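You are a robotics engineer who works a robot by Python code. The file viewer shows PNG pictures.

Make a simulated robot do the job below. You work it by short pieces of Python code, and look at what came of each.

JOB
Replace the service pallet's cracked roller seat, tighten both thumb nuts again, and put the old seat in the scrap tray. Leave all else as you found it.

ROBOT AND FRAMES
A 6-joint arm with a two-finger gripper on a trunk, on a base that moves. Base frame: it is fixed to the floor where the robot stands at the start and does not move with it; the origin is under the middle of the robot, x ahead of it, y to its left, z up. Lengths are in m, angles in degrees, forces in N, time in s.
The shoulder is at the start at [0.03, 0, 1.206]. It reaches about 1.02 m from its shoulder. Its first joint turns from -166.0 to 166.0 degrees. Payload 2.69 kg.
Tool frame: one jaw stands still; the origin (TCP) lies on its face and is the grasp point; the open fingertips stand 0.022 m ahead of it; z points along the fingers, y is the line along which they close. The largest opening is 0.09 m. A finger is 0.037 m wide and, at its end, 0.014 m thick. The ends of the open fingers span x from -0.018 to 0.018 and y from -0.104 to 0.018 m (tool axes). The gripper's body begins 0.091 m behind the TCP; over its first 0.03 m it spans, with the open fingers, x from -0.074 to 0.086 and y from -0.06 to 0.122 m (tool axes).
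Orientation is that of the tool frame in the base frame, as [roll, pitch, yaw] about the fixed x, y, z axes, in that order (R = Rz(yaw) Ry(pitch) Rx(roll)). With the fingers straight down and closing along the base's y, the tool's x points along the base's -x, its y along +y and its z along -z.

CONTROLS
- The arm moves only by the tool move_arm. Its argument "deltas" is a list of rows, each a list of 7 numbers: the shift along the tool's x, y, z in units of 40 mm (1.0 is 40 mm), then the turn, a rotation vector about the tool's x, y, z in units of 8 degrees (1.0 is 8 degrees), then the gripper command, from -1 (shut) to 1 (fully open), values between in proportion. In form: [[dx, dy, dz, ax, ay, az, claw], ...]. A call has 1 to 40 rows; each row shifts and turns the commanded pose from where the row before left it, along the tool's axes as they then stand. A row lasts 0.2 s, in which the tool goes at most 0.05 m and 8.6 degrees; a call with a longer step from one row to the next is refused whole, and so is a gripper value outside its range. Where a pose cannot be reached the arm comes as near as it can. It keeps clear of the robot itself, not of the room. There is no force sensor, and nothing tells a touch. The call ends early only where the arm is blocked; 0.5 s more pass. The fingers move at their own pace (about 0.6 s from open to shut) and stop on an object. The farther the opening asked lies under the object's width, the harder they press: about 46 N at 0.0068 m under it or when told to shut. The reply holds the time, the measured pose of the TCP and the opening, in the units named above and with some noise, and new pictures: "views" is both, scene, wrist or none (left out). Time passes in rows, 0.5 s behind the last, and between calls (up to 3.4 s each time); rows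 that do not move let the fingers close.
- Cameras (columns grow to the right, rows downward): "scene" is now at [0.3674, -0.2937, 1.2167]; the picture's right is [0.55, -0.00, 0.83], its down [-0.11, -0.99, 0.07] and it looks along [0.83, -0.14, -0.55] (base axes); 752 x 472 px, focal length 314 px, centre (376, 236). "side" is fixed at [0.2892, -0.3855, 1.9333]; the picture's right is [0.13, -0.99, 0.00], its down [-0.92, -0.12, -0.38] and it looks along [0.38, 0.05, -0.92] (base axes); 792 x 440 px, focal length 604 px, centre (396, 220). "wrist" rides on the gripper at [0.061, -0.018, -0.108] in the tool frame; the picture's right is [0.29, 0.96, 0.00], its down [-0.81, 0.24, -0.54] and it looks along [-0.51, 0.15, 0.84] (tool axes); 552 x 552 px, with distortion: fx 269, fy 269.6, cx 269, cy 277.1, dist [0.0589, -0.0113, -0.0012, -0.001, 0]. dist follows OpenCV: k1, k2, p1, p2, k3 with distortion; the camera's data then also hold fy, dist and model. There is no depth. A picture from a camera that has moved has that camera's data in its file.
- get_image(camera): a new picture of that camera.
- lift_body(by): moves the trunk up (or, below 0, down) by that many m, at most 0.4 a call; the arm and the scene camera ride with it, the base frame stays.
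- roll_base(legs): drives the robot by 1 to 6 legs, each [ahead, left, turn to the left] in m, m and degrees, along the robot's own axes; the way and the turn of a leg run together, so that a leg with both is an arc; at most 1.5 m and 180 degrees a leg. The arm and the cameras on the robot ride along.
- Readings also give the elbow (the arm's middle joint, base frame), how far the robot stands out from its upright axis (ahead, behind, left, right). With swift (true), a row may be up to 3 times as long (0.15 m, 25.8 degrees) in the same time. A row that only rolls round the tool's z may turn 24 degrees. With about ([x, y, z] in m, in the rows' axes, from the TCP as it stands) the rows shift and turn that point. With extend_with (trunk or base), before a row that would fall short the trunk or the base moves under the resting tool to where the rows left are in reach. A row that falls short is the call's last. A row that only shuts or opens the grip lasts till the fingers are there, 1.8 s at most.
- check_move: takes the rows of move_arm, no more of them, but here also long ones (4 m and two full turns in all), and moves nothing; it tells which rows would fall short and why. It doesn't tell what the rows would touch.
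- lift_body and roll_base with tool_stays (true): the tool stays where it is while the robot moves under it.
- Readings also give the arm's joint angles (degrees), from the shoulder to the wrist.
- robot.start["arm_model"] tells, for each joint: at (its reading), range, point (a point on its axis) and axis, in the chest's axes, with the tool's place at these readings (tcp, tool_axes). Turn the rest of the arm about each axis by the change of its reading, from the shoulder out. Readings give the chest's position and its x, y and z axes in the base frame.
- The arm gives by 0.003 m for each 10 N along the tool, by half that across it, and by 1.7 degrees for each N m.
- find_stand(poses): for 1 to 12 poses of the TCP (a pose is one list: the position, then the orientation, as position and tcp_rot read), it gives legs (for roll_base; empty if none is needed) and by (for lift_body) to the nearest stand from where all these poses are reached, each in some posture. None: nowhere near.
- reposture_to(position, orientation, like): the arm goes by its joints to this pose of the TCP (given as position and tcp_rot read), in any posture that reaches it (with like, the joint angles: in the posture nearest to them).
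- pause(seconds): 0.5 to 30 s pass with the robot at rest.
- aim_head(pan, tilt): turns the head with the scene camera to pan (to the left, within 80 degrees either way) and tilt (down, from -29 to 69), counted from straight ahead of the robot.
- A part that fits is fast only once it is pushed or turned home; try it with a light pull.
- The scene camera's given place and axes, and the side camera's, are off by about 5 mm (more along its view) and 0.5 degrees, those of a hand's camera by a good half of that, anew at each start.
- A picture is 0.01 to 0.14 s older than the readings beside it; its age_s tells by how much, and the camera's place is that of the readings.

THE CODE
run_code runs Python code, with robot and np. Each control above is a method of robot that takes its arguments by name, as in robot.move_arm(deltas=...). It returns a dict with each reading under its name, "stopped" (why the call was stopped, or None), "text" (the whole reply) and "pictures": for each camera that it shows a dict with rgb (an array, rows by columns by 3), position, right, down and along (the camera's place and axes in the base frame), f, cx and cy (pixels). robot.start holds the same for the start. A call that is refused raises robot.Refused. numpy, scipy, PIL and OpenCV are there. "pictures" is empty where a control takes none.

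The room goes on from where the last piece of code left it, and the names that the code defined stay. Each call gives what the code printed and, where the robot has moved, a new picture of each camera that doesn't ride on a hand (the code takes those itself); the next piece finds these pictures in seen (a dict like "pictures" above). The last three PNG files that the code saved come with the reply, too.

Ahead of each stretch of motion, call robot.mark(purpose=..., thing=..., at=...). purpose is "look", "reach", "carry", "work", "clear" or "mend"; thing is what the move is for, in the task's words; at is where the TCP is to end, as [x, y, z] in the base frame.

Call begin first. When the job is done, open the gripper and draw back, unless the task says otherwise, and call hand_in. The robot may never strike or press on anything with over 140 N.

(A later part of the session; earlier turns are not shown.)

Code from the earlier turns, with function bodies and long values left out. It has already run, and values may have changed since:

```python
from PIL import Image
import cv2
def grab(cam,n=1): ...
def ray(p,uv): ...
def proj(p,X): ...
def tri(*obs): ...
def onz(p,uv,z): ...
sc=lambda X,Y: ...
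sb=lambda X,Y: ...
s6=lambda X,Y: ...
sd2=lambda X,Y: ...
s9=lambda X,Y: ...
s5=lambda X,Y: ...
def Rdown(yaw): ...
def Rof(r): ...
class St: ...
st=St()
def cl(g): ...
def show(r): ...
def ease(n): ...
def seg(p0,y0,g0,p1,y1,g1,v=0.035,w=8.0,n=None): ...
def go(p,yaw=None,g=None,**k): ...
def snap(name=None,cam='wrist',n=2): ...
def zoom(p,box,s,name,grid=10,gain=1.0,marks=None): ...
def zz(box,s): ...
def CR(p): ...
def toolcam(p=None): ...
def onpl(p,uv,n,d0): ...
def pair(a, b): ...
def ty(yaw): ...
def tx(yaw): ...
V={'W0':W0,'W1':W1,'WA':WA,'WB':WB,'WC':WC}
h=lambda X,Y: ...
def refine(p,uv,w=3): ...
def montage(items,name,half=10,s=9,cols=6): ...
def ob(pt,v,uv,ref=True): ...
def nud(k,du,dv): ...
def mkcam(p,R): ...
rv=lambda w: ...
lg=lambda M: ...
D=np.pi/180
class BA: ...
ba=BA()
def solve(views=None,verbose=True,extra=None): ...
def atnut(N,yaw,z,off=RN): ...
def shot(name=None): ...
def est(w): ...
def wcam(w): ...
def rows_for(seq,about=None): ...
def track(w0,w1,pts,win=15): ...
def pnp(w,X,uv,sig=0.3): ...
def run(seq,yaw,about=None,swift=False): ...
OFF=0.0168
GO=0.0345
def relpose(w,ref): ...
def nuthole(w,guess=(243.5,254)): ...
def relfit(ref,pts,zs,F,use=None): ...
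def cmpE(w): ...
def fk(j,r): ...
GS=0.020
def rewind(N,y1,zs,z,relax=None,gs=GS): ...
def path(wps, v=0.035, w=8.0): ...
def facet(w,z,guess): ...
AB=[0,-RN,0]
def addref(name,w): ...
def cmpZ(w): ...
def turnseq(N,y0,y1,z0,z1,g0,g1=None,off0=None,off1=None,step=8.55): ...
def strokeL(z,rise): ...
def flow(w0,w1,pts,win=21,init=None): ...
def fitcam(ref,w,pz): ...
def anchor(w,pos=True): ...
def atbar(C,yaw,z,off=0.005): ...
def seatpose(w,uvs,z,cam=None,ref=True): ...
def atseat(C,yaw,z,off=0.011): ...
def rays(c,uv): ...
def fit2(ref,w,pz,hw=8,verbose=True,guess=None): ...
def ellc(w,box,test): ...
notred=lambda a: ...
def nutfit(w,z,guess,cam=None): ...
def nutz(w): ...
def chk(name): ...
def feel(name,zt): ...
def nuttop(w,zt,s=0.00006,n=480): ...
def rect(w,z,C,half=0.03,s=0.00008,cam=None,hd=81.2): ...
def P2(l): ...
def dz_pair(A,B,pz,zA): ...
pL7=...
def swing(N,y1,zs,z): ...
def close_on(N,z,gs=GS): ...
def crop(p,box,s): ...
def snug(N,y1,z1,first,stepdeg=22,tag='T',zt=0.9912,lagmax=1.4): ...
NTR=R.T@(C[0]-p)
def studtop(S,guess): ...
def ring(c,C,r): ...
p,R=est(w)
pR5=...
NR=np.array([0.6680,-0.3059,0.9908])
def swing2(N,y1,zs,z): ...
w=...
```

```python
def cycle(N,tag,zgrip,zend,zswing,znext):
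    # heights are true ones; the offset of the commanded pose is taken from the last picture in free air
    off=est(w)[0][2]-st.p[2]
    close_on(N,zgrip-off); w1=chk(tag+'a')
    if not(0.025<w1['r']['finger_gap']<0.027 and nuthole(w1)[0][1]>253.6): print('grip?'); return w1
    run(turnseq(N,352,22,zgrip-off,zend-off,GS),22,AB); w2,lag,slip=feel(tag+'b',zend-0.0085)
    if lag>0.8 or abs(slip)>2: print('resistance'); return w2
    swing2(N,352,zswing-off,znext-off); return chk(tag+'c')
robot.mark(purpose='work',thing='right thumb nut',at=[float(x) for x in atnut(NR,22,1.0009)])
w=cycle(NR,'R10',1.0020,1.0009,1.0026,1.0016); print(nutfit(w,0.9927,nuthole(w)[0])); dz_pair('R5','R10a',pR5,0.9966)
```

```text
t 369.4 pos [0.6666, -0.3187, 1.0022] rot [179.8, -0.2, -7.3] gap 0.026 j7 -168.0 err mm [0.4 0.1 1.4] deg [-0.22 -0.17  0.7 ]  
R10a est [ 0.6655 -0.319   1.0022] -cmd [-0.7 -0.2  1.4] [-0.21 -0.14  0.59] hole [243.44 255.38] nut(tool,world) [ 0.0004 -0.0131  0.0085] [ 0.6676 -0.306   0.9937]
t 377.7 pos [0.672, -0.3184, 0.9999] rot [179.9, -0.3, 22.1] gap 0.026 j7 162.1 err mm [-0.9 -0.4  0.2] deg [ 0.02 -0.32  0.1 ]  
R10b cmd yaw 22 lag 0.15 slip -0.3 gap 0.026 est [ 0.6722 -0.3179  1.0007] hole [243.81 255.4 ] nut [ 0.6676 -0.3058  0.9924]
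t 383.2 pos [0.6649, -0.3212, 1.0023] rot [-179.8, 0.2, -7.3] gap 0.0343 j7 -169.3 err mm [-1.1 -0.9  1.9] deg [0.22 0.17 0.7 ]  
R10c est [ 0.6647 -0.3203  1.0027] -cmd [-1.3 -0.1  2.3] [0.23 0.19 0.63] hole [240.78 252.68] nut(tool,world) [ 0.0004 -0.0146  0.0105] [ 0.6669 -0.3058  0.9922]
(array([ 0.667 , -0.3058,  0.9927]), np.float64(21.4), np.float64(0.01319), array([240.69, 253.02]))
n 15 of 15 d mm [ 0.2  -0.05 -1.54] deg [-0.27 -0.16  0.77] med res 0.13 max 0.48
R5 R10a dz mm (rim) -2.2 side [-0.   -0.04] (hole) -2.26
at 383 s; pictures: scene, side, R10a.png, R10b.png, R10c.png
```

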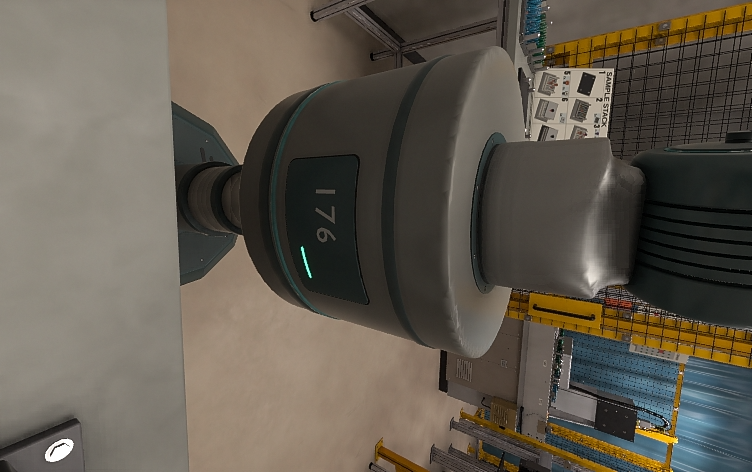

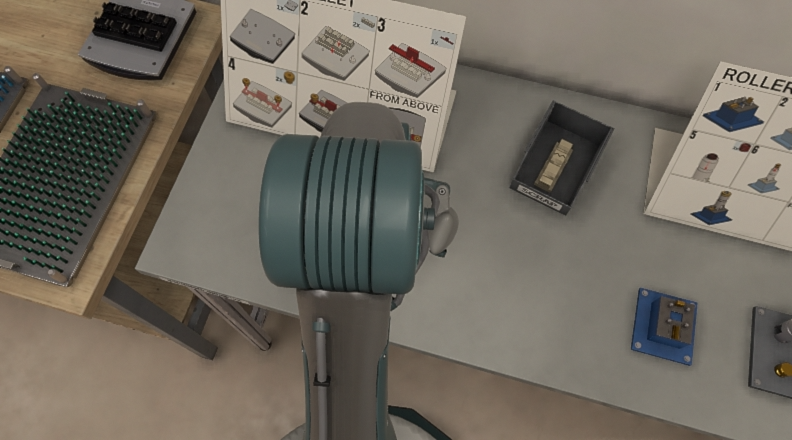

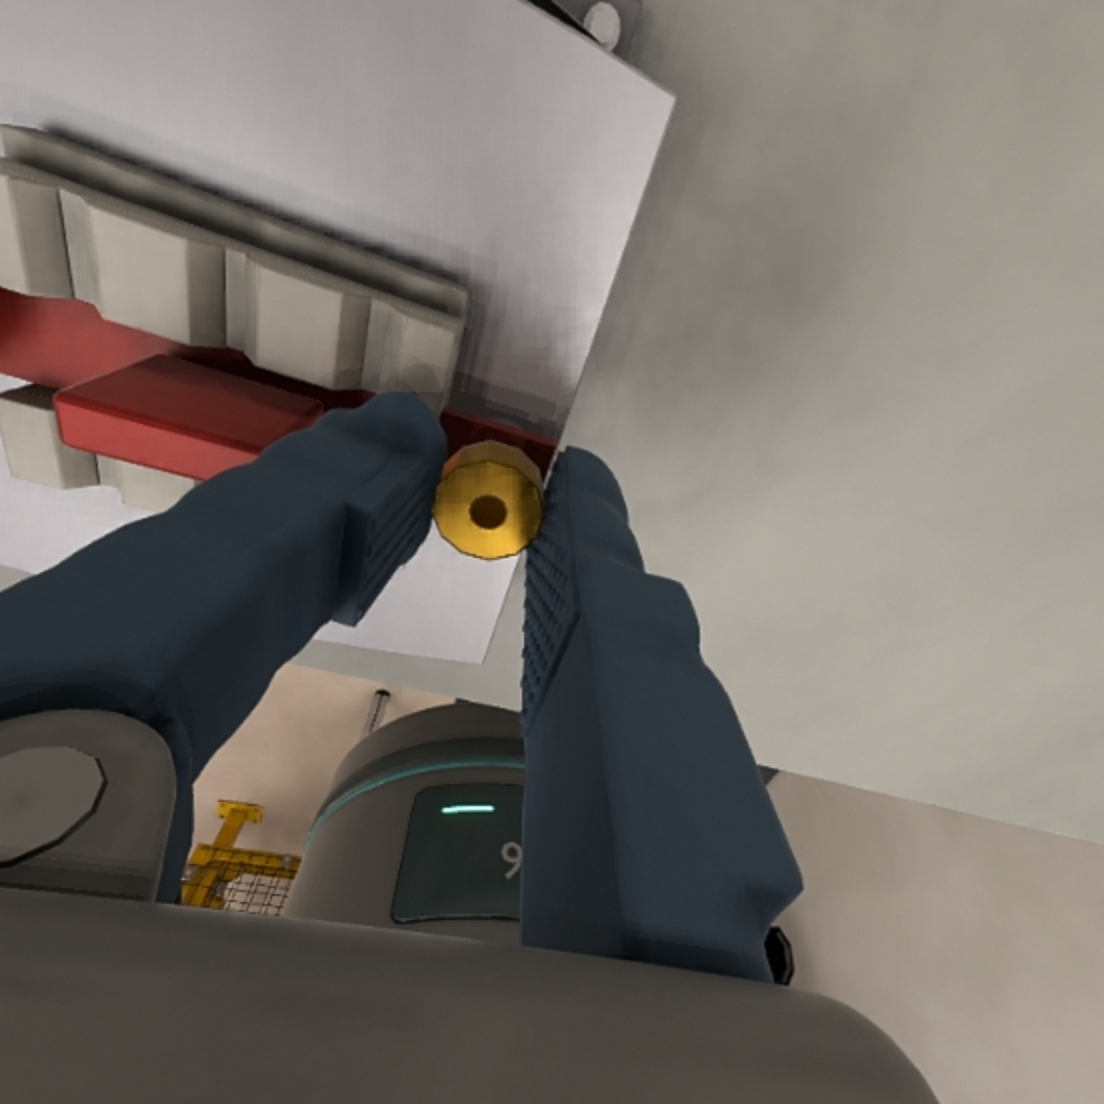

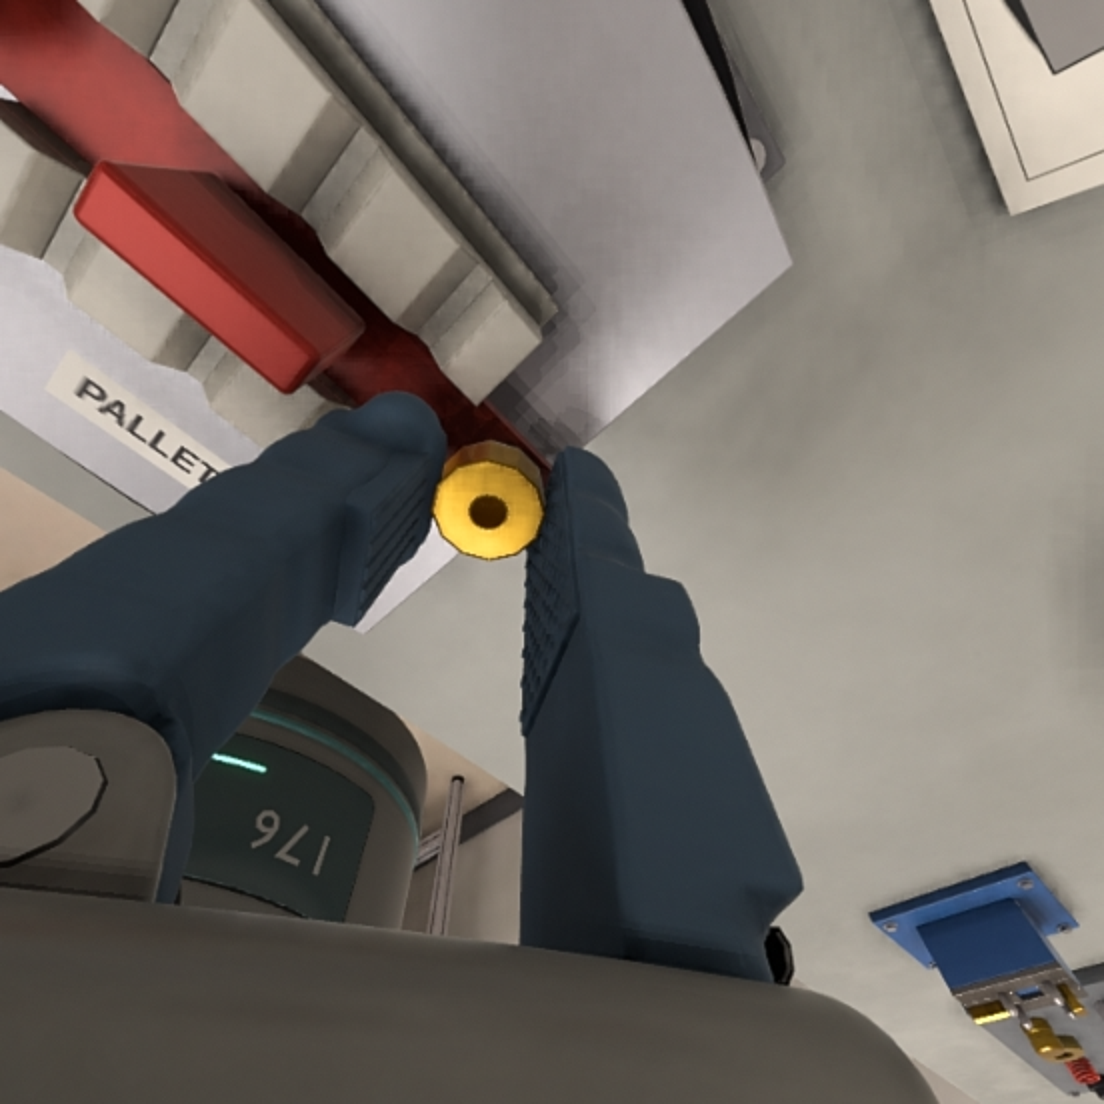

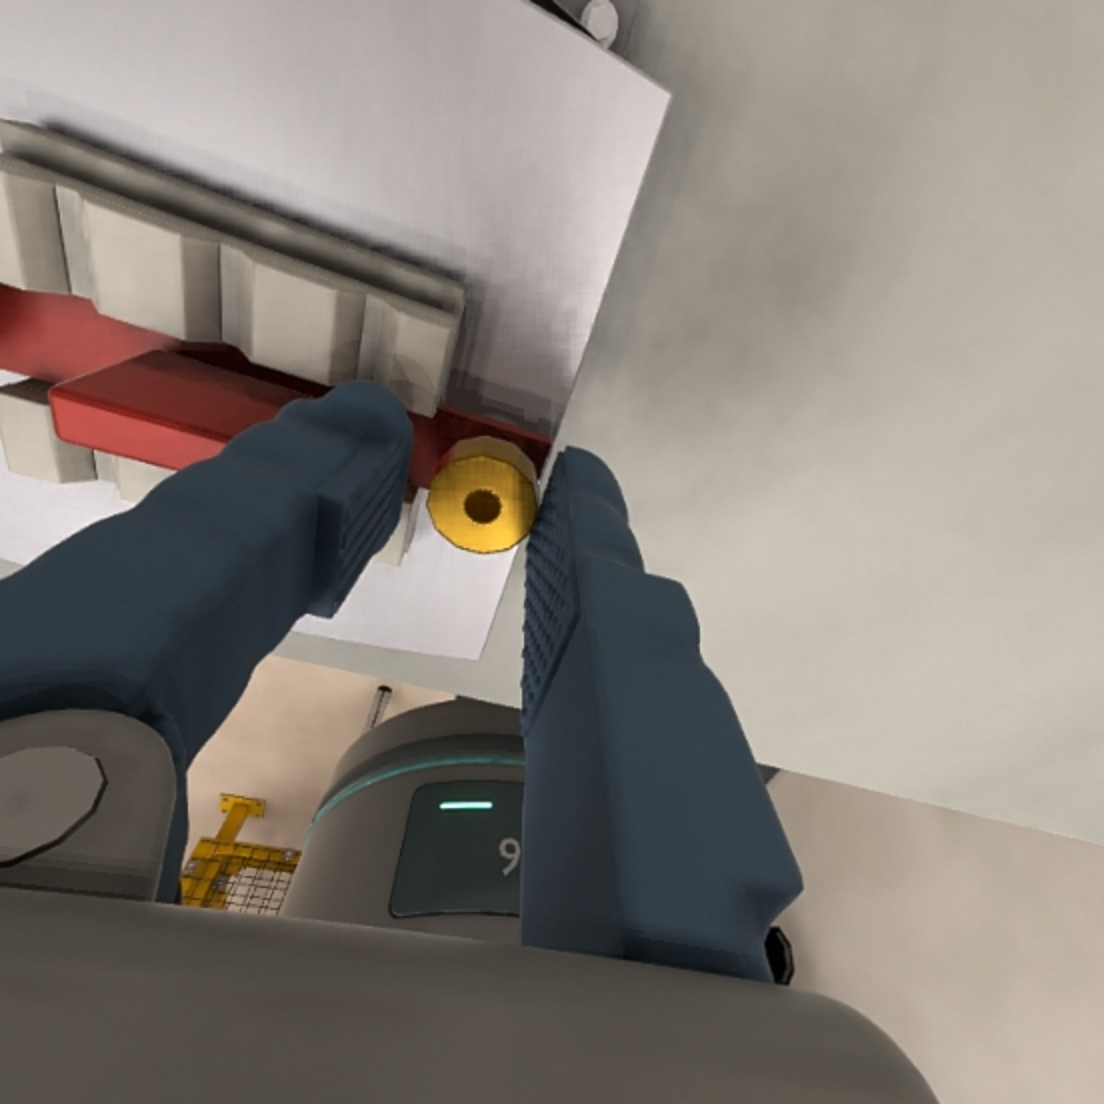

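```python
robot.mark(purpose='work',thing='right thumb nut',at=[float(x) for x in atnut(NR,22,1.0004)])
NR=np.array([0.6678,-0.3059,0.9908])
w=cycle(NR,'R11',1.0015,1.0008,1.0026,1.0016); print(nutfit(w,0.9916,nuthole(w)[0])); dz_pair('R5','R11a',pR5,0.9966)
if 'R11c' in V: dz_pair('R5','R11c',pR5,0.9966)
```

```text
t 384.5 pos [0.6664, -0.3194, 1.0] rot [179.9, 0.2, -7.4] gap 0.026 j7 -168.5 err mm [ 0.4 -0.6  0.8] deg [-0.07  0.21  0.6 ]  
R11a est [ 0.665  -0.3192  1.0008] -cmd [-1.  -0.4  1.5] [-0.07  0.29  0.61] hole [243.43 255.45] nut(tool,world) [ 0.0004 -0.0131  0.0084] [ 0.6671 -0.3063  0.9923]
t 393.0 pos [0.6732, -0.32, 1.0003] rot [179.7, -0.2, 22.1] gap 0.026 j7 162.4 err mm [ 0.5 -2.   1.8] deg [-0.2 -0.3  0.1]  
R11b cmd yaw 22 lag 0.18 slip 0.3 gap 0.026 est [ 0.6719 -0.3183  1.    ] hole [243.15 257.35] nut [ 0.6665 -0.3065  0.9923]
t 399.1 pos [0.6648, -0.322, 1.0009] rot [-179.8, 0.1, -7.3] gap 0.034 j7 -169.1 err mm [-1.  -1.7  1.6] deg [0.21 0.07 0.7 ]  
R11c est [ 0.6641 -0.3213  1.0009] -cmd [-1.7 -1.   1.6] [0.12 0.15 0.7 ] hole [239.41 253.98] nut(tool,world) [ 0.0004 -0.0152  0.0088] [ 0.6664 -0.3063  0.9921]
(array([ 0.6659, -0.3062,  0.9916]), np.float64(23.1), np.float64(0.01314), array([239.16, 254.39]))
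n 15 of 15 d mm [ 0.17 -0.01 -2.89] deg [-0.22  0.28  0.85] med res 0.11 max 0.53
R5 R11a dz mm (rim) -3.3 side [-0.   -0.02] (hole) -3.36
n 13 of 15 d mm [-0.03 -2.05 -2.51] deg [-0.04 -0.15  1.38] med res 0.42 max 2.04
R5 R11c dz mm (rim) -3.28 side [0.01 0.19] (hole) -3.26
at 399 s; pictures: scene, side, R11a.png, R11b.png, R11c.png
```

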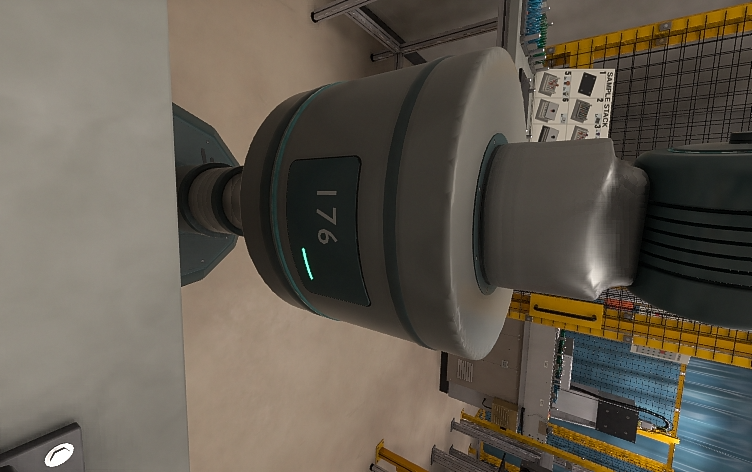

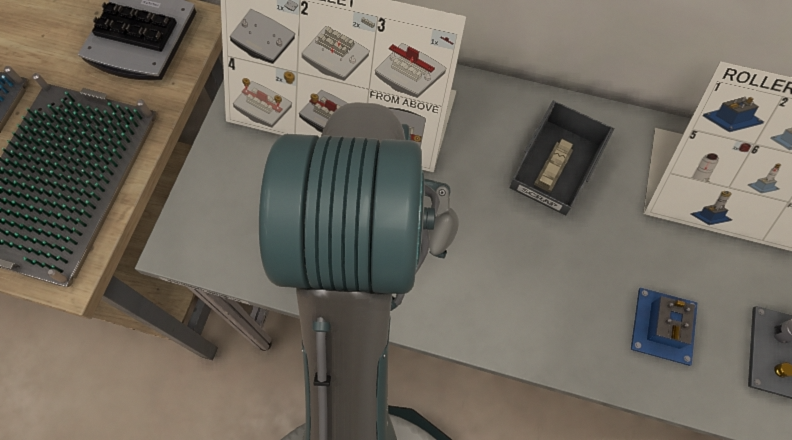

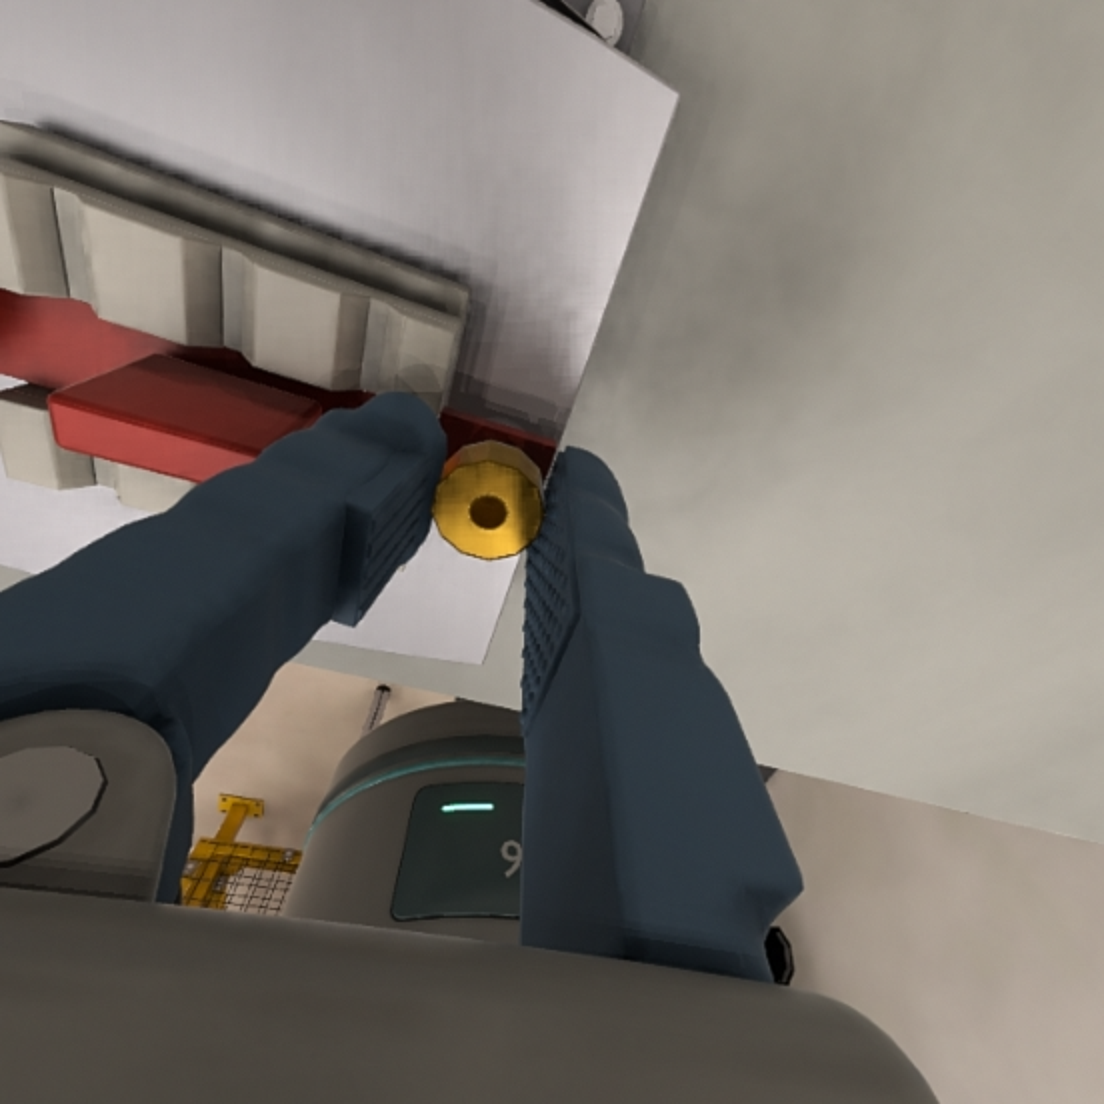

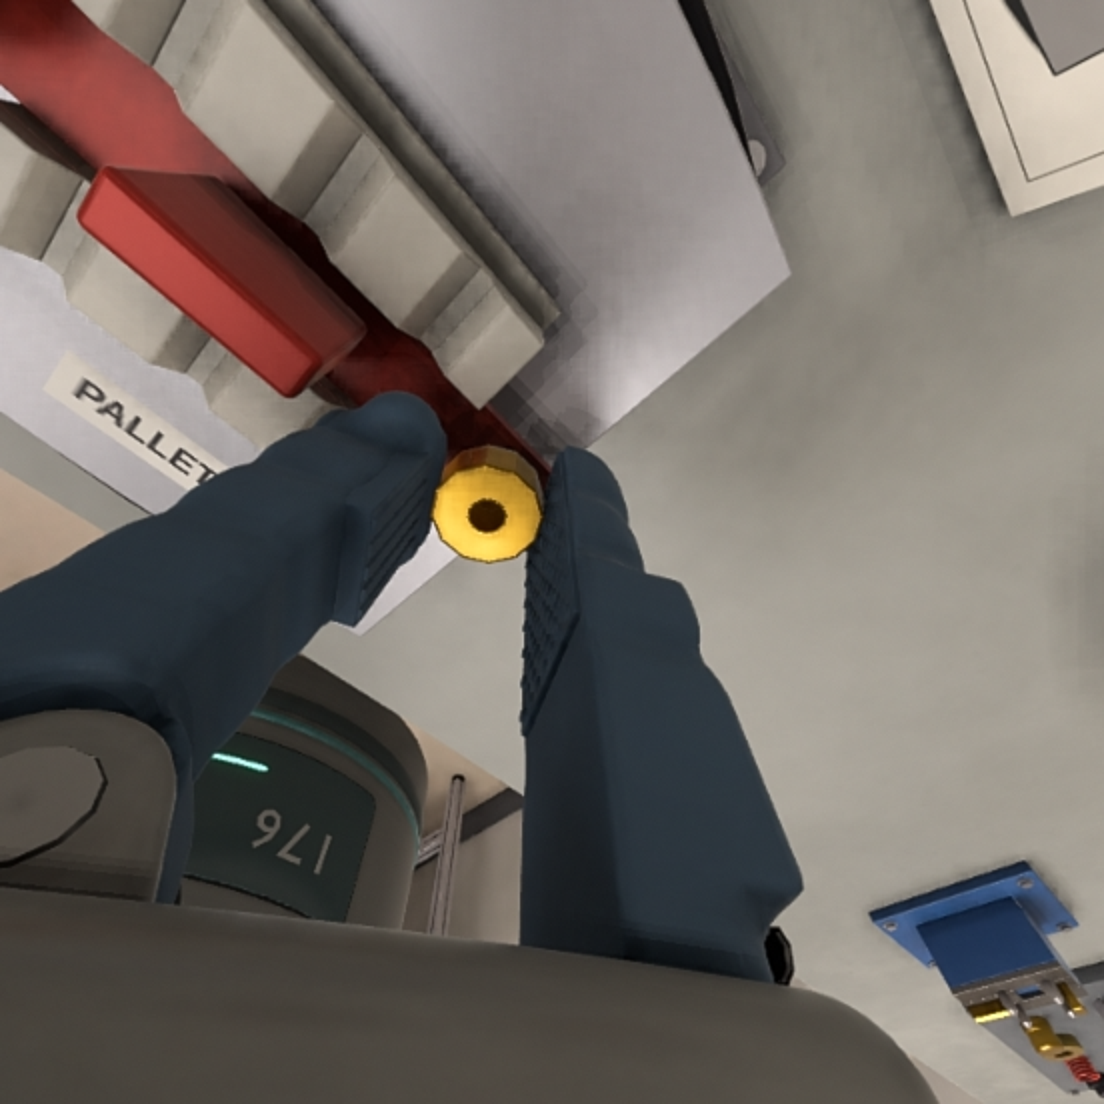

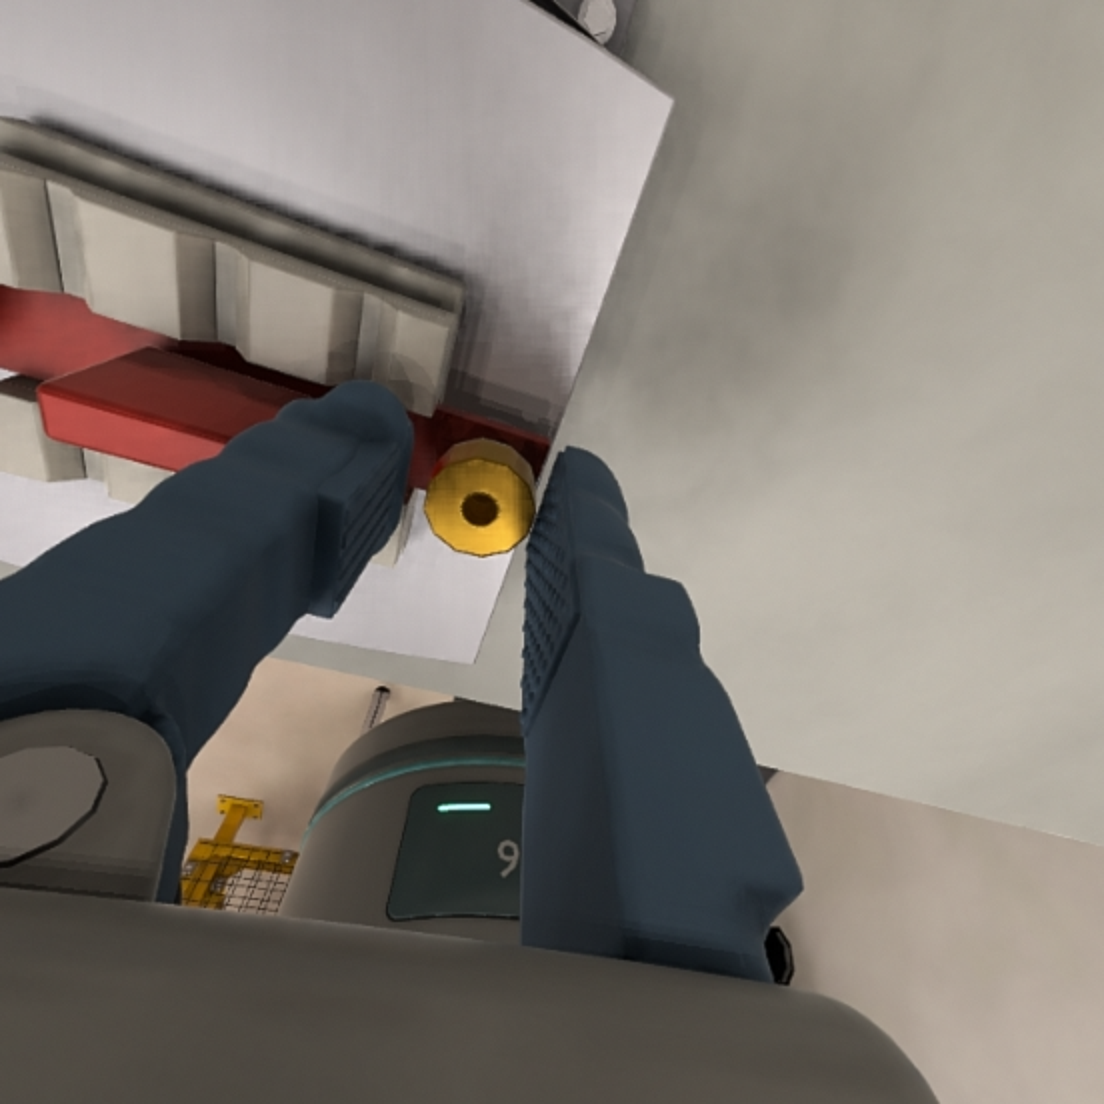

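```python
def resid(ref,w,pz,use,hw=8):
    c0=ba.cam[ref]; p,R=fit2(ref,w,[pz[i] for i in use])
    g0=cv2.cvtColor(V[ref]['rgb'],cv2.COLOR_RGB2GRAY).astype(np.float32); g1=cv2.cvtColor(w['rgb'],cv2.COLOR_RGB2GRAY).astype(np.float32)
    c=mkcam(p+R@ba.tt,R@ba.Rt); X=np.array([onz(c0,a[:2],a[2]) for a in pz]); pr=proj(c,X)
    for i,(Xi,u) in enumerate(zip(X,pr)):
        u0,v0=int(round(u[0]))-hw,int(round(u[1]))-hw
        gu,gv=np.meshgrid(np.arange(u0,u0+2*hw+1),np.arange(v0,v0+2*hw+1)); d=rays(c,np.c_[gu.ravel(),gv.ravel()])
        Y=c['position']+d*((Xi[2]-c['position'][2])/d[:,2])[:,None]; m=proj(c0,Y).astype(np.float32).reshape(2*hw+1,2*hw+1,2)
        t=cv2.remap(g0,m[...,0],m[...,1],cv2.INTER_CUBIC); M=np.array([[1,0,u0],[0,1,v0]],np.float32)
        try:
            cc,M=cv2.findTransformECC(t,g1,M,cv2.MOTION_TRANSLATION,(3,60,1e-5),None,1); dd=M[:,2]-[u0,v0]
            print(i,'*' if i in use else ' ',np.round(pz[i],3),'dpx',dd.round(2),'dmm',((onz(c,u+dd,Xi[2])-Xi)[:2]*1000).round(2),round(cc,2))
        except Exception: print(i,'fail')
    return p,R
addref('R10b',V['R10b'])
pb=P2([(790,262,.9505),(358,630,.9505),(100,400,.9505),(150,440,.9505),(62,352,.9505),(48,388,.9505),(553,308,.958),(542,335,.977),(478,402,.977),(480,262,.972),(365,130,.972),(298,212,.977),(165,75,.977),(100,162,1.0025),(76,215,1.0025),(287,391,1.0025),(318,355,1.0025),(185,368,.977),(45,258,.977),(68,300,.977),(212,408,.977),(757,152,.905),(1011,213,.90),(487,511,.9924)])
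resid('R10b',V['R11b'],pb,[0,1,2,3,4,5])
Image.fromarray(np.hstack([crop(V[n],(0,20,320,330),3) for n in ('R10b','R11b')])).save('z.png')
```

```text
n 5 of 6 d mm [-0.09 -0.32 -0.16] deg [-0.12  0.09 -0.27] med res 0.03 max 0.33
0 * [394.5  130.5    0.95] dpx [-0.34  6.49] dmm [-1.87 -2.26] 0.99
1 * [178.5  314.5    0.95] dpx [ 0.06 -0.05] dmm [ 0.07 -0.01] 0.99
2 * [ 49.5  199.5    0.95] dpx [0.01 0.04] dmm [-0.02 -0.01] 1.0
3 * [ 74.5  219.5    0.95] dpx [-0.23  0.33] dmm [-0.29  0.03] 0.99
4 * [ 30.5  175.5    0.95] dpx [-0.23  0.13] dmm [-0.15  0.07] 0.96
5 * [ 23.5  193.5    0.95] dpx [ 0.07 -0.22] dmm [0.16 0.  ] 0.98
6   [276.    153.5     0.958] dpx [1.85 2.7 ] dmm [-0.36 -1.53] 0.94
7   [270.5   167.      0.977] dpx [2.07 2.49] dmm [-0.23 -1.4 ] 0.99
8   [238.5   200.5     0.977] dpx [2.14 2.51] dmm [-0.35 -1.52] 1.0
9   [239.5   130.5     0.972] dpx [2.22 2.68] dmm [-0.22 -1.35] 0.99
10   [182.     64.5     0.972] dpx [3.06 3.78] dmm [-0.26 -1.45] 0.99
11   [148.5   105.5     0.977] dpx [3.07 3.19] dmm [-0.22 -1.39] 0.99
12   [82.    37.     0.977] dpx [4.19 5.  ] dmm [-0.42 -1.53] 0.95
13   [49.5   80.5    1.002] dpx [4.52 2.33] dmm [ 0.26 -1.18] 0.98
14 fail
15   [143.    195.      1.002] dpx [2.58 1.99] dmm [-0.1  -1.07] 0.99
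16   [158.5   177.      1.002] dpx [2.44 2.27] dmm [-0.18 -1.05] 0.95
17   [ 92.    183.5     0.977] dpx [1.06 0.59] dmm [ 0.04 -0.45] 0.99
18   [ 22.    128.5     0.977] dpx [1.43 0.32] dmm [ 0.24 -0.46] 0.99
19   [ 33.5   149.5     0.977] dpx [1.07 0.17] dmm [ 0.21 -0.35] 0.96
20   [105.5   203.5     0.977] dpx [0.64 0.68] dmm [-0.14 -0.35] 0.97
21   [378.     75.5     0.905] dpx [-0.42  4.08] dmm [-1.34 -1.33] 0.88
22   [505.  106.    0.9] dpx [-0.11  2.8 ] dmm [-0.74 -1.44] 1.0
23   [243.    255.      0.992] dpx [0.03 2.18] dmm [-0.97 -0.71] 0.98
at 399 s; pictures: z.png
```

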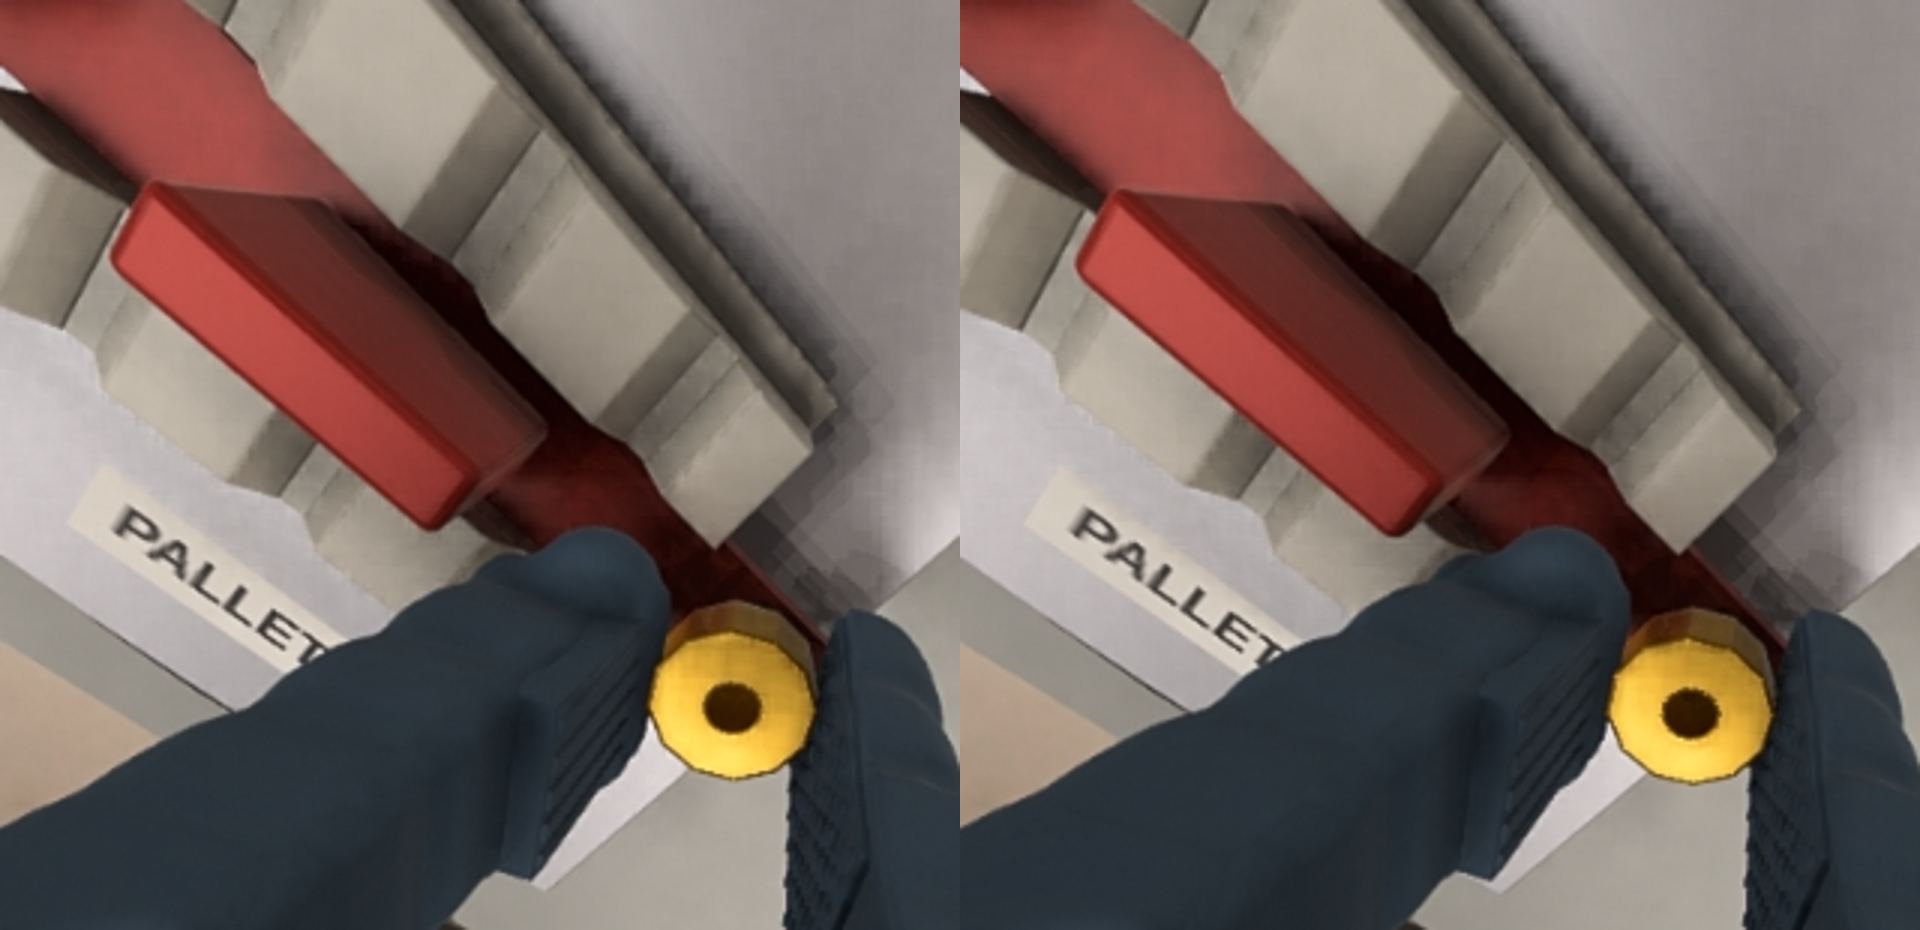

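```python
def rotguess(w,N,deg):
    p,R=est(w); Q=rv(np.array([0,0,deg*D])); return N+Q@(p-N),Q@R
def resid(ref,w,pz,use,guess,hw=8):
    c0=ba.cam[ref]; p,R=fit2(ref,w,[pz[i] for i in use],guess=guess)
    g0=cv2.cvtColor(V[ref]['rgb'],cv2.COLOR_RGB2GRAY).astype(np.float32); g1=cv2.cvtColor(w['rgb'],cv2.COLOR_RGB2GRAY).astype(np.float32)
    c=mkcam(p+R@ba.tt,R@ba.Rt); X=np.array([onz(c0,a[:2],a[2]) for a in pz]); pr=proj(c,X)
    for i,(Xi,u) in enumerate(zip(X,pr)):
        u0,v0=int(round(u[0]))-hw,int(round(u[1]))-hw
        gu,gv=np.meshgrid(np.arange(u0,u0+2*hw+1),np.arange(v0,v0+2*hw+1)); d=rays(c,np.c_[gu.ravel(),gv.ravel()])
        Y=c['position']+d*((Xi[2]-c['position'][2])/d[:,2])[:,None]; m=proj(c0,Y).astype(np.float32).reshape(2*hw+1,2*hw+1,2)
        t=cv2.remap(g0,m[...,0],m[...,1],cv2.INTER_CUBIC); M=np.array([[1,0,u0],[0,1,v0]],np.float32)
        try:
            cc,M=cv2.findTransformECC(t,g1,M,cv2.MOTION_TRANSLATION,(3,60,1e-5),None,1); dd=M[:,2]-[u0,v0]
            print(i,'*' if i in use else ' ',np.round(pz[i],3),'dpx',dd.round(2),'dmm',((onz(c,u+dd,Xi[2])-Xi)[:2]*1000).round(2),round(cc,2))
        except Exception: print(i,'fail')
    return p,R
resid('R10b',V['R11b'],pb,[0,1,2,3,4,5],rotguess(V['R11b'],NR,0.9))
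print()
pl=pL7+P2([(630,487,.977),(655,520,.975),(487,512,.9954),(792,243,.905)])
resid('L7',V['TA4'],pl,[0,1,4,5,6,7],None)
```

```text
n 5 of 6 d mm [1.46 1.58 0.56] deg [-0.82  0.23  0.66] med res 0.15 max 0.92
0 * [394.5  130.5    0.95] dpx [-0.02  0.13] dmm [-0.04 -0.04] 1.0
1 * [178.5  314.5    0.95] dpx [ 0.73 -0.2 ] dmm [ 0.51 -0.33] 0.99
2 * [ 49.5  199.5    0.95] dpx [-0.15 -0.01] dmm [-0.05  0.07] 1.0
3 * [ 74.5  219.5    0.95] dpx [-0.36  0.07] dmm [-0.17  0.14] 1.0
4 * [ 30.5  175.5    0.95] dpx [-0.43  0.24] dmm [-0.28  0.13] 0.96
5 * [ 23.5  193.5    0.95] dpx [ 0.23 -0.06] dmm [ 0.12 -0.08] 0.98
6   [276.    153.5     0.958] dpx [ 0.32 -1.45] dmm [0.62 0.31] 0.95
7   [270.5   167.      0.977] dpx [ 0.01 -2.34] dmm [0.78 0.64] 0.99
8   [238.5   200.5     0.977] dpx [ 0.28 -1.27] dmm [0.6  0.26] 1.0
9   [239.5   130.5     0.972] dpx [-0.59 -2.26] dmm [0.54 0.71] 0.99
10   [182.     64.5     0.972] dpx [-1.35 -1.46] dmm [0.05 0.61] 0.99
11   [148.5   105.5     0.977] dpx [-1.12 -1.28] dmm [0.11 0.53] 0.99
12   [82.    37.     0.977] dpx [-0.91  0.99] dmm [-0.48  0.15] 0.95
13   [49.5   80.5    1.002] dpx [-2.08 -3.07] dmm [0.4  0.68] 0.99
14   [ 37.5   107.      1.002] dpx [-2.88 -3.91] dmm [0.55 0.95] 0.78
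15   [143.    195.      1.002] dpx [-1.53 -2.32] dmm [0.46 0.83] 0.99
16   [158.5   177.      1.002] dpx [-1.8  -2.51] dmm [0.4  0.92] 0.95
17   [ 92.    183.5     0.977] dpx [-1.47 -1.46] dmm [0.23 0.73] 0.99
18   [ 22.    128.5     0.977] dpx [-1.38 -1.44] dmm [0.21 0.53] 0.99
19   [ 33.5   149.5     0.977] dpx [-1.43 -1.49] dmm [0.24 0.59] 0.96
20   [105.5   203.5     0.977] dpx [-1.48 -1.31] dmm [0.18 0.77] 0.97
21   [378.     75.5     0.905] dpx [-0.73 -1.08] dmm [0.04 0.76] 0.86
22   [505.  106.    0.9] dpx [ 3.39 -4.51] dmm [2.43 0.79] 1.0
23   [243.    255.      0.992] dpx [-1.26 -1.07] dmm [0.09 0.84] 0.99

n 6 of 6 d mm [ 0.62  0.32 -2.63] deg [-0.02 -0.11  0.45] med res 0.04 max 0.08
0 * [386.   110.5    0.95] dpx [ 0.03 -0.05] dmm [0.02 0.01] 0.98
1 * [443.5  331.5    0.95] dpx [-0.08  0.02] dmm [-0.06  0.02] 0.98
2   [255.5   202.5     0.964] dpx [-0.87  0.71] dmm [-0.62 -0.02] 0.98
3   [321.    220.      0.958] dpx [-1.39  1.1 ] dmm [-1.   -0.09] 0.99
4 * [199.5  318.     0.95] dpx [0.04 0.  ] dmm [ 0.02 -0.02] 0.98
5 * [214.5  333.5    0.95] dpx [0.05 0.02] dmm [ 0.01 -0.04] 0.99
6 * [228.5  348.5    0.95] dpx [-0.05  0.07] dmm [-0.09 -0.04] 0.99
7 * [249.5  394.5    0.95] dpx [ 0.03 -0.01] dmm [ 0.03 -0.01] 0.98
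8   [212.    288.5     0.977] dpx [-0.21  0.45] dmm [-0.33 -0.17] 0.96
9   [232.    307.      0.977] dpx [0.27 0.28] dmm [-0.01 -0.27] 0.95
10   [370.5   333.5     0.958] dpx [ 0.57 -0.04] dmm [ 0.37 -0.22] 0.98
11   [370.5   352.5     0.977] dpx [ 2.   -0.48] dmm [ 1.34 -0.39] 0.98
12   [314.5   243.      0.977] dpx [-0.26  0.41] dmm [-0.24 -0.13] 0.91
13   [327.    259.5     0.975] dpx [-0.98  0.62] dmm [-0.65 -0.01] 0.97
14   [243.    255.5     0.995] dpx [ 0.84 -3.33] dmm [1.47 1.14] 0.99
15   [395.5   121.      0.905] dpx [-0.32 -0.15] dmm [-0.13  0.21] 0.94
at 399 s; pictures: none, as the robot has not moved
```

```python
resid('R10b',V['R11b'],pb,[0,2,3,4,5,6,7,8,9,10,11,12,13,15,16,17,18,19,20],rotguess(V['R11b'],NR,0.9))
print()
addref('R10c',V['R10c'])
pc=P2([(671,95,.9505),(463,286,.958),(458,318,.977),(435,413,.977),(366,293,.972),(222,247,.972),(58,190,.972),(358,383,.977),(220,341,.977),(70,292,.977),(52,392,1.0025),(57,437,1.0025),(479,658,.9505),(402,562,.977),(22,472,.977),(96,480,.972),(153,351,.9667),(546,441,.9667),(481,505,.9927),(597,20,.905)])
resid('R10c',V['R11c'],pc,[0,1,2,3,4,5,6,7,8,9,10,11,12,13,14,15,16],rotguess(V['R11c'],NR,0.6))
```

```text
n 19 of 19 d mm [ 0.85  0.7  -0.1 ] deg [-0.21 -0.18  0.48] med res 0.27 max 2.85
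0 * [394.5  130.5    0.95] dpx [-0.11  1.37] dmm [-0.41 -0.47] 1.0
1   [178.5  314.5    0.95] dpx [ 1.19 -1.03] dmm [ 1.44 -0.19] 0.99
2 * [ 49.5  199.5    0.95] dpx [0.15 0.03] dmm [ 0.03 -0.07] 1.0
3 * [ 74.5  219.5    0.95] dpx [0.05 0.07] dmm [-0.03 -0.04] 1.0
4 * [ 30.5  175.5    0.95] dpx [-0.31  0.35] dmm [-0.3   0.07] 0.96
5 * [ 23.5  193.5    0.95] dpx [ 0.44 -0.04] dmm [ 0.18 -0.17] 0.98
6 * [276.    153.5     0.958] dpx [ 0.72 -0.45] dmm [ 0.39 -0.15] 0.95
7 * [270.5   167.      0.977] dpx [ 0.72 -0.64] dmm [ 0.42 -0.08] 0.99
8 * [238.5   200.5     0.977] dpx [ 0.92 -0.08] dmm [ 0.32 -0.33] 1.0
9 * [239.5   130.5     0.972] dpx [ 0.22 -0.55] dmm [0.24 0.05] 0.99
10 * [182.     64.5     0.972] dpx [-0.27  0.4 ] dmm [-0.18  0.02] 0.99
11 * [148.5   105.5     0.977] dpx [0.03 0.53] dmm [-0.16 -0.09] 0.99
12 * [82.    37.     0.977] dpx [0.11 2.84] dmm [-0.75 -0.28] 0.95
13 * [49.5   80.5    1.002] dpx [0.11 0.25] dmm [-0.04 -0.04] 0.98
14   [ 37.5   107.      1.002] dpx [-0.83 -0.68] dmm [0.03 0.24] 0.79
15 * [143.    195.      1.002] dpx [0.15 0.  ] dmm [ 0.04 -0.05] 0.99
16 * [158.5   177.      1.002] dpx [-0.21 -0.07] dmm [-0.03  0.07] 0.94
17 * [ 92.    183.5     0.977] dpx [-0.46 -0.38] dmm [0.03 0.22] 0.99
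18 * [ 22.    128.5     0.977] dpx [-0.56 -0.05] dmm [-0.12  0.17] 0.99
19 * [ 33.5   149.5     0.977] dpx [-0.58 -0.27] dmm [-0.04  0.21] 0.96
20 * [105.5   203.5     0.977] dpx [-0.48 -0.36] dmm [0.03 0.24] 0.97
21   [378.     75.5     0.905] dpx [-0.52 -1.12] dmm [0.13 0.67] 0.87
22   [505.  106.    0.9] dpx [ 2.74 -4.12] dmm [2.08 0.88] 1.0
23   [243.    255.      0.992] dpx [-0.55 -0.09] dmm [-0.13  0.24] 0.99

n 15 of 17 d mm [ 0.02 -0.43 -1.64] deg [-0.25 -0.37  0.66] med res 0.34 max 1.56
0 * [335.    47.     0.95] dpx [0.42 1.51] dmm [-0.45 -0.34] 1.0
1 * [231.    142.5     0.958] dpx [ 0.15 -1.01] dmm [ 0.45 -0.03] 0.97
2 * [228.5   158.5     0.977] dpx [-0.16 -1.16] dmm [0.46 0.11] 0.98
3 * [217.    206.      0.977] dpx [ 0.51 -0.64] dmm [ 0.36 -0.23] 0.99
4 * [182.5   146.      0.972] dpx [-0.15 -0.57] dmm [0.22 0.06] 0.99
5 * [110.5   123.      0.972] dpx [-0.17  0.41] dmm [-0.17  0.09] 0.99
6 * [28.5   94.5    0.972] dpx [-0.01  1.51] dmm [-0.53  0.16] 0.99
7 * [178.5   191.      0.977] dpx [ 0.39 -0.11] dmm [ 0.08 -0.18] 0.84
8 * [109.5   170.      0.977] dpx [0.46 0.42] dmm [-0.15 -0.17] 0.99
9 * [ 34.5   145.5     0.977] dpx [0.68 1.45] dmm [-0.54 -0.11] 0.99
10 * [ 25.5   195.5     1.002] dpx [-0.11  0.12] dmm [-0.05  0.05] 0.99
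11 * [ 28.    218.      1.002] dpx [-0.08 -0.32] dmm [ 0.14 -0.01] 0.99
12 * [239.   328.5    0.95] dpx [-0.33 -0.04] dmm [-0.01  0.26] 0.97
13 * [200.5   280.5     0.977] dpx [-1.95  2.83] dmm [-2.21  1.05] 0.83
14 fail
15 * [ 47.5   239.5     0.972] dpx [-0.09 -0.09] dmm [0.05 0.03] 0.99
16 * [ 76.    175.      0.967] dpx [-0.51 -0.03] dmm [-0.03  0.23] 0.99
17   [272.5   220.      0.967] dpx [ 0.37 -1.24] dmm [ 0.74 -0.08] 0.99
18   [240.    252.      0.993] dpx [-0.12  0.03] dmm [-0.03  0.05] 0.98
19   [298.      9.5     0.905] dpx [-2.65 -2.53] dmm [0.67 1.62] 0.93
at 399 s; pictures: none, as the robot has not moved
```

```python
GS=0.0188; NR=np.array([0.6672,-0.3058,0.9908])
off=est(V['R11c'])[0][2]-st.p[2]
robot.mark(purpose='work',thing='right thumb nut',at=[float(x) for x in atnut(NR,100,1.0010)])
close_on(NR,1.0017-off,gs=GS); w,lag,slip=feel('TD0',0.9916)
if 0.025<w['r']['finger_gap']<0.027 and nuthole(w)[0][1]>253.0:
    w=snug(NR,22,1.0008-off,190,stepdeg=22,tag='TD',zt=0.991,lagmax=1.6)
```

```text
t 400.4 pos [0.6648, -0.3199, 1.0012] rot [179.8, 0.1, -7.3] gap 0.0259 j7 -168.4 err mm [-0.6 -1.2  1.1] deg [-0.18  0.13  0.7 ]  
TD0 cmd yaw 352 lag 0.68 slip -0.2 gap 0.0259 est [ 0.6646 -0.3188  1.0013] hole [243.73 254.18] nut [ 0.6665 -0.3059  0.9916]
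t 406.1 pos [0.6696, -0.2947, 1.0014] rot [179.6, 0.0, 162.8] gap 0.0259 j7 23.7 err mm [-1.6 -1.3  1.8] deg [ 0.38 -0.12  0.8 ]  
TD1 cmd yaw 162 lag 0.82 slip 1.2 gap 0.0259 est [ 0.6702 -0.2938  1.0016] hole [243.97 254.27] nut [ 0.6663 -0.306   0.991 ]
t 407.3 pos [0.6734, -0.2974, 1.0026] rot [179.7, -0.1, 141.4] gap 0.0259 j7 44.8 err mm [-2.2 -1.6  3. ] deg [ 0.3  -0.11  1.4 ]  
TD2 cmd yaw 140 lag 1.29 slip 1.9 gap 0.0259 est [ 0.6741 -0.2969  1.0022] hole [243.94 254.08] nut [ 0.6662 -0.3068  0.991 ]
t 408.5 pos [0.6769, -0.3011, 1.0025] rot [179.4, -0.2, 119.2] gap 0.0259 j7 65.9 err mm [-1.8 -1.4  3. ] deg [ 0.46 -0.43  1.2 ]  
TD3 cmd yaw 118 lag 1.17 slip 2.7 gap 0.0259 est [ 0.677  -0.3008  1.0019] hole [244.11 253.49] nut [ 0.6655 -0.3065  0.991 ]
t 409.6 pos [0.6784, -0.3063, 1.0013] rot [179.4, -0.4, 97.0] gap 0.0263 j7 87.6 err mm [-1.7 -1.9  1.8] deg [ 0.47 -0.55  1.  ]  
TD4 cmd yaw 96 lag 1.02 slip 12.6 gap 0.0263 est [ 0.6787 -0.3056  1.0021] hole [243.83 250.74] nut [ 0.6655 -0.3056  0.991 ]
resistance
at 410 s; pictures: scene, side, TD2.png, TD3.png, TD4.png
```

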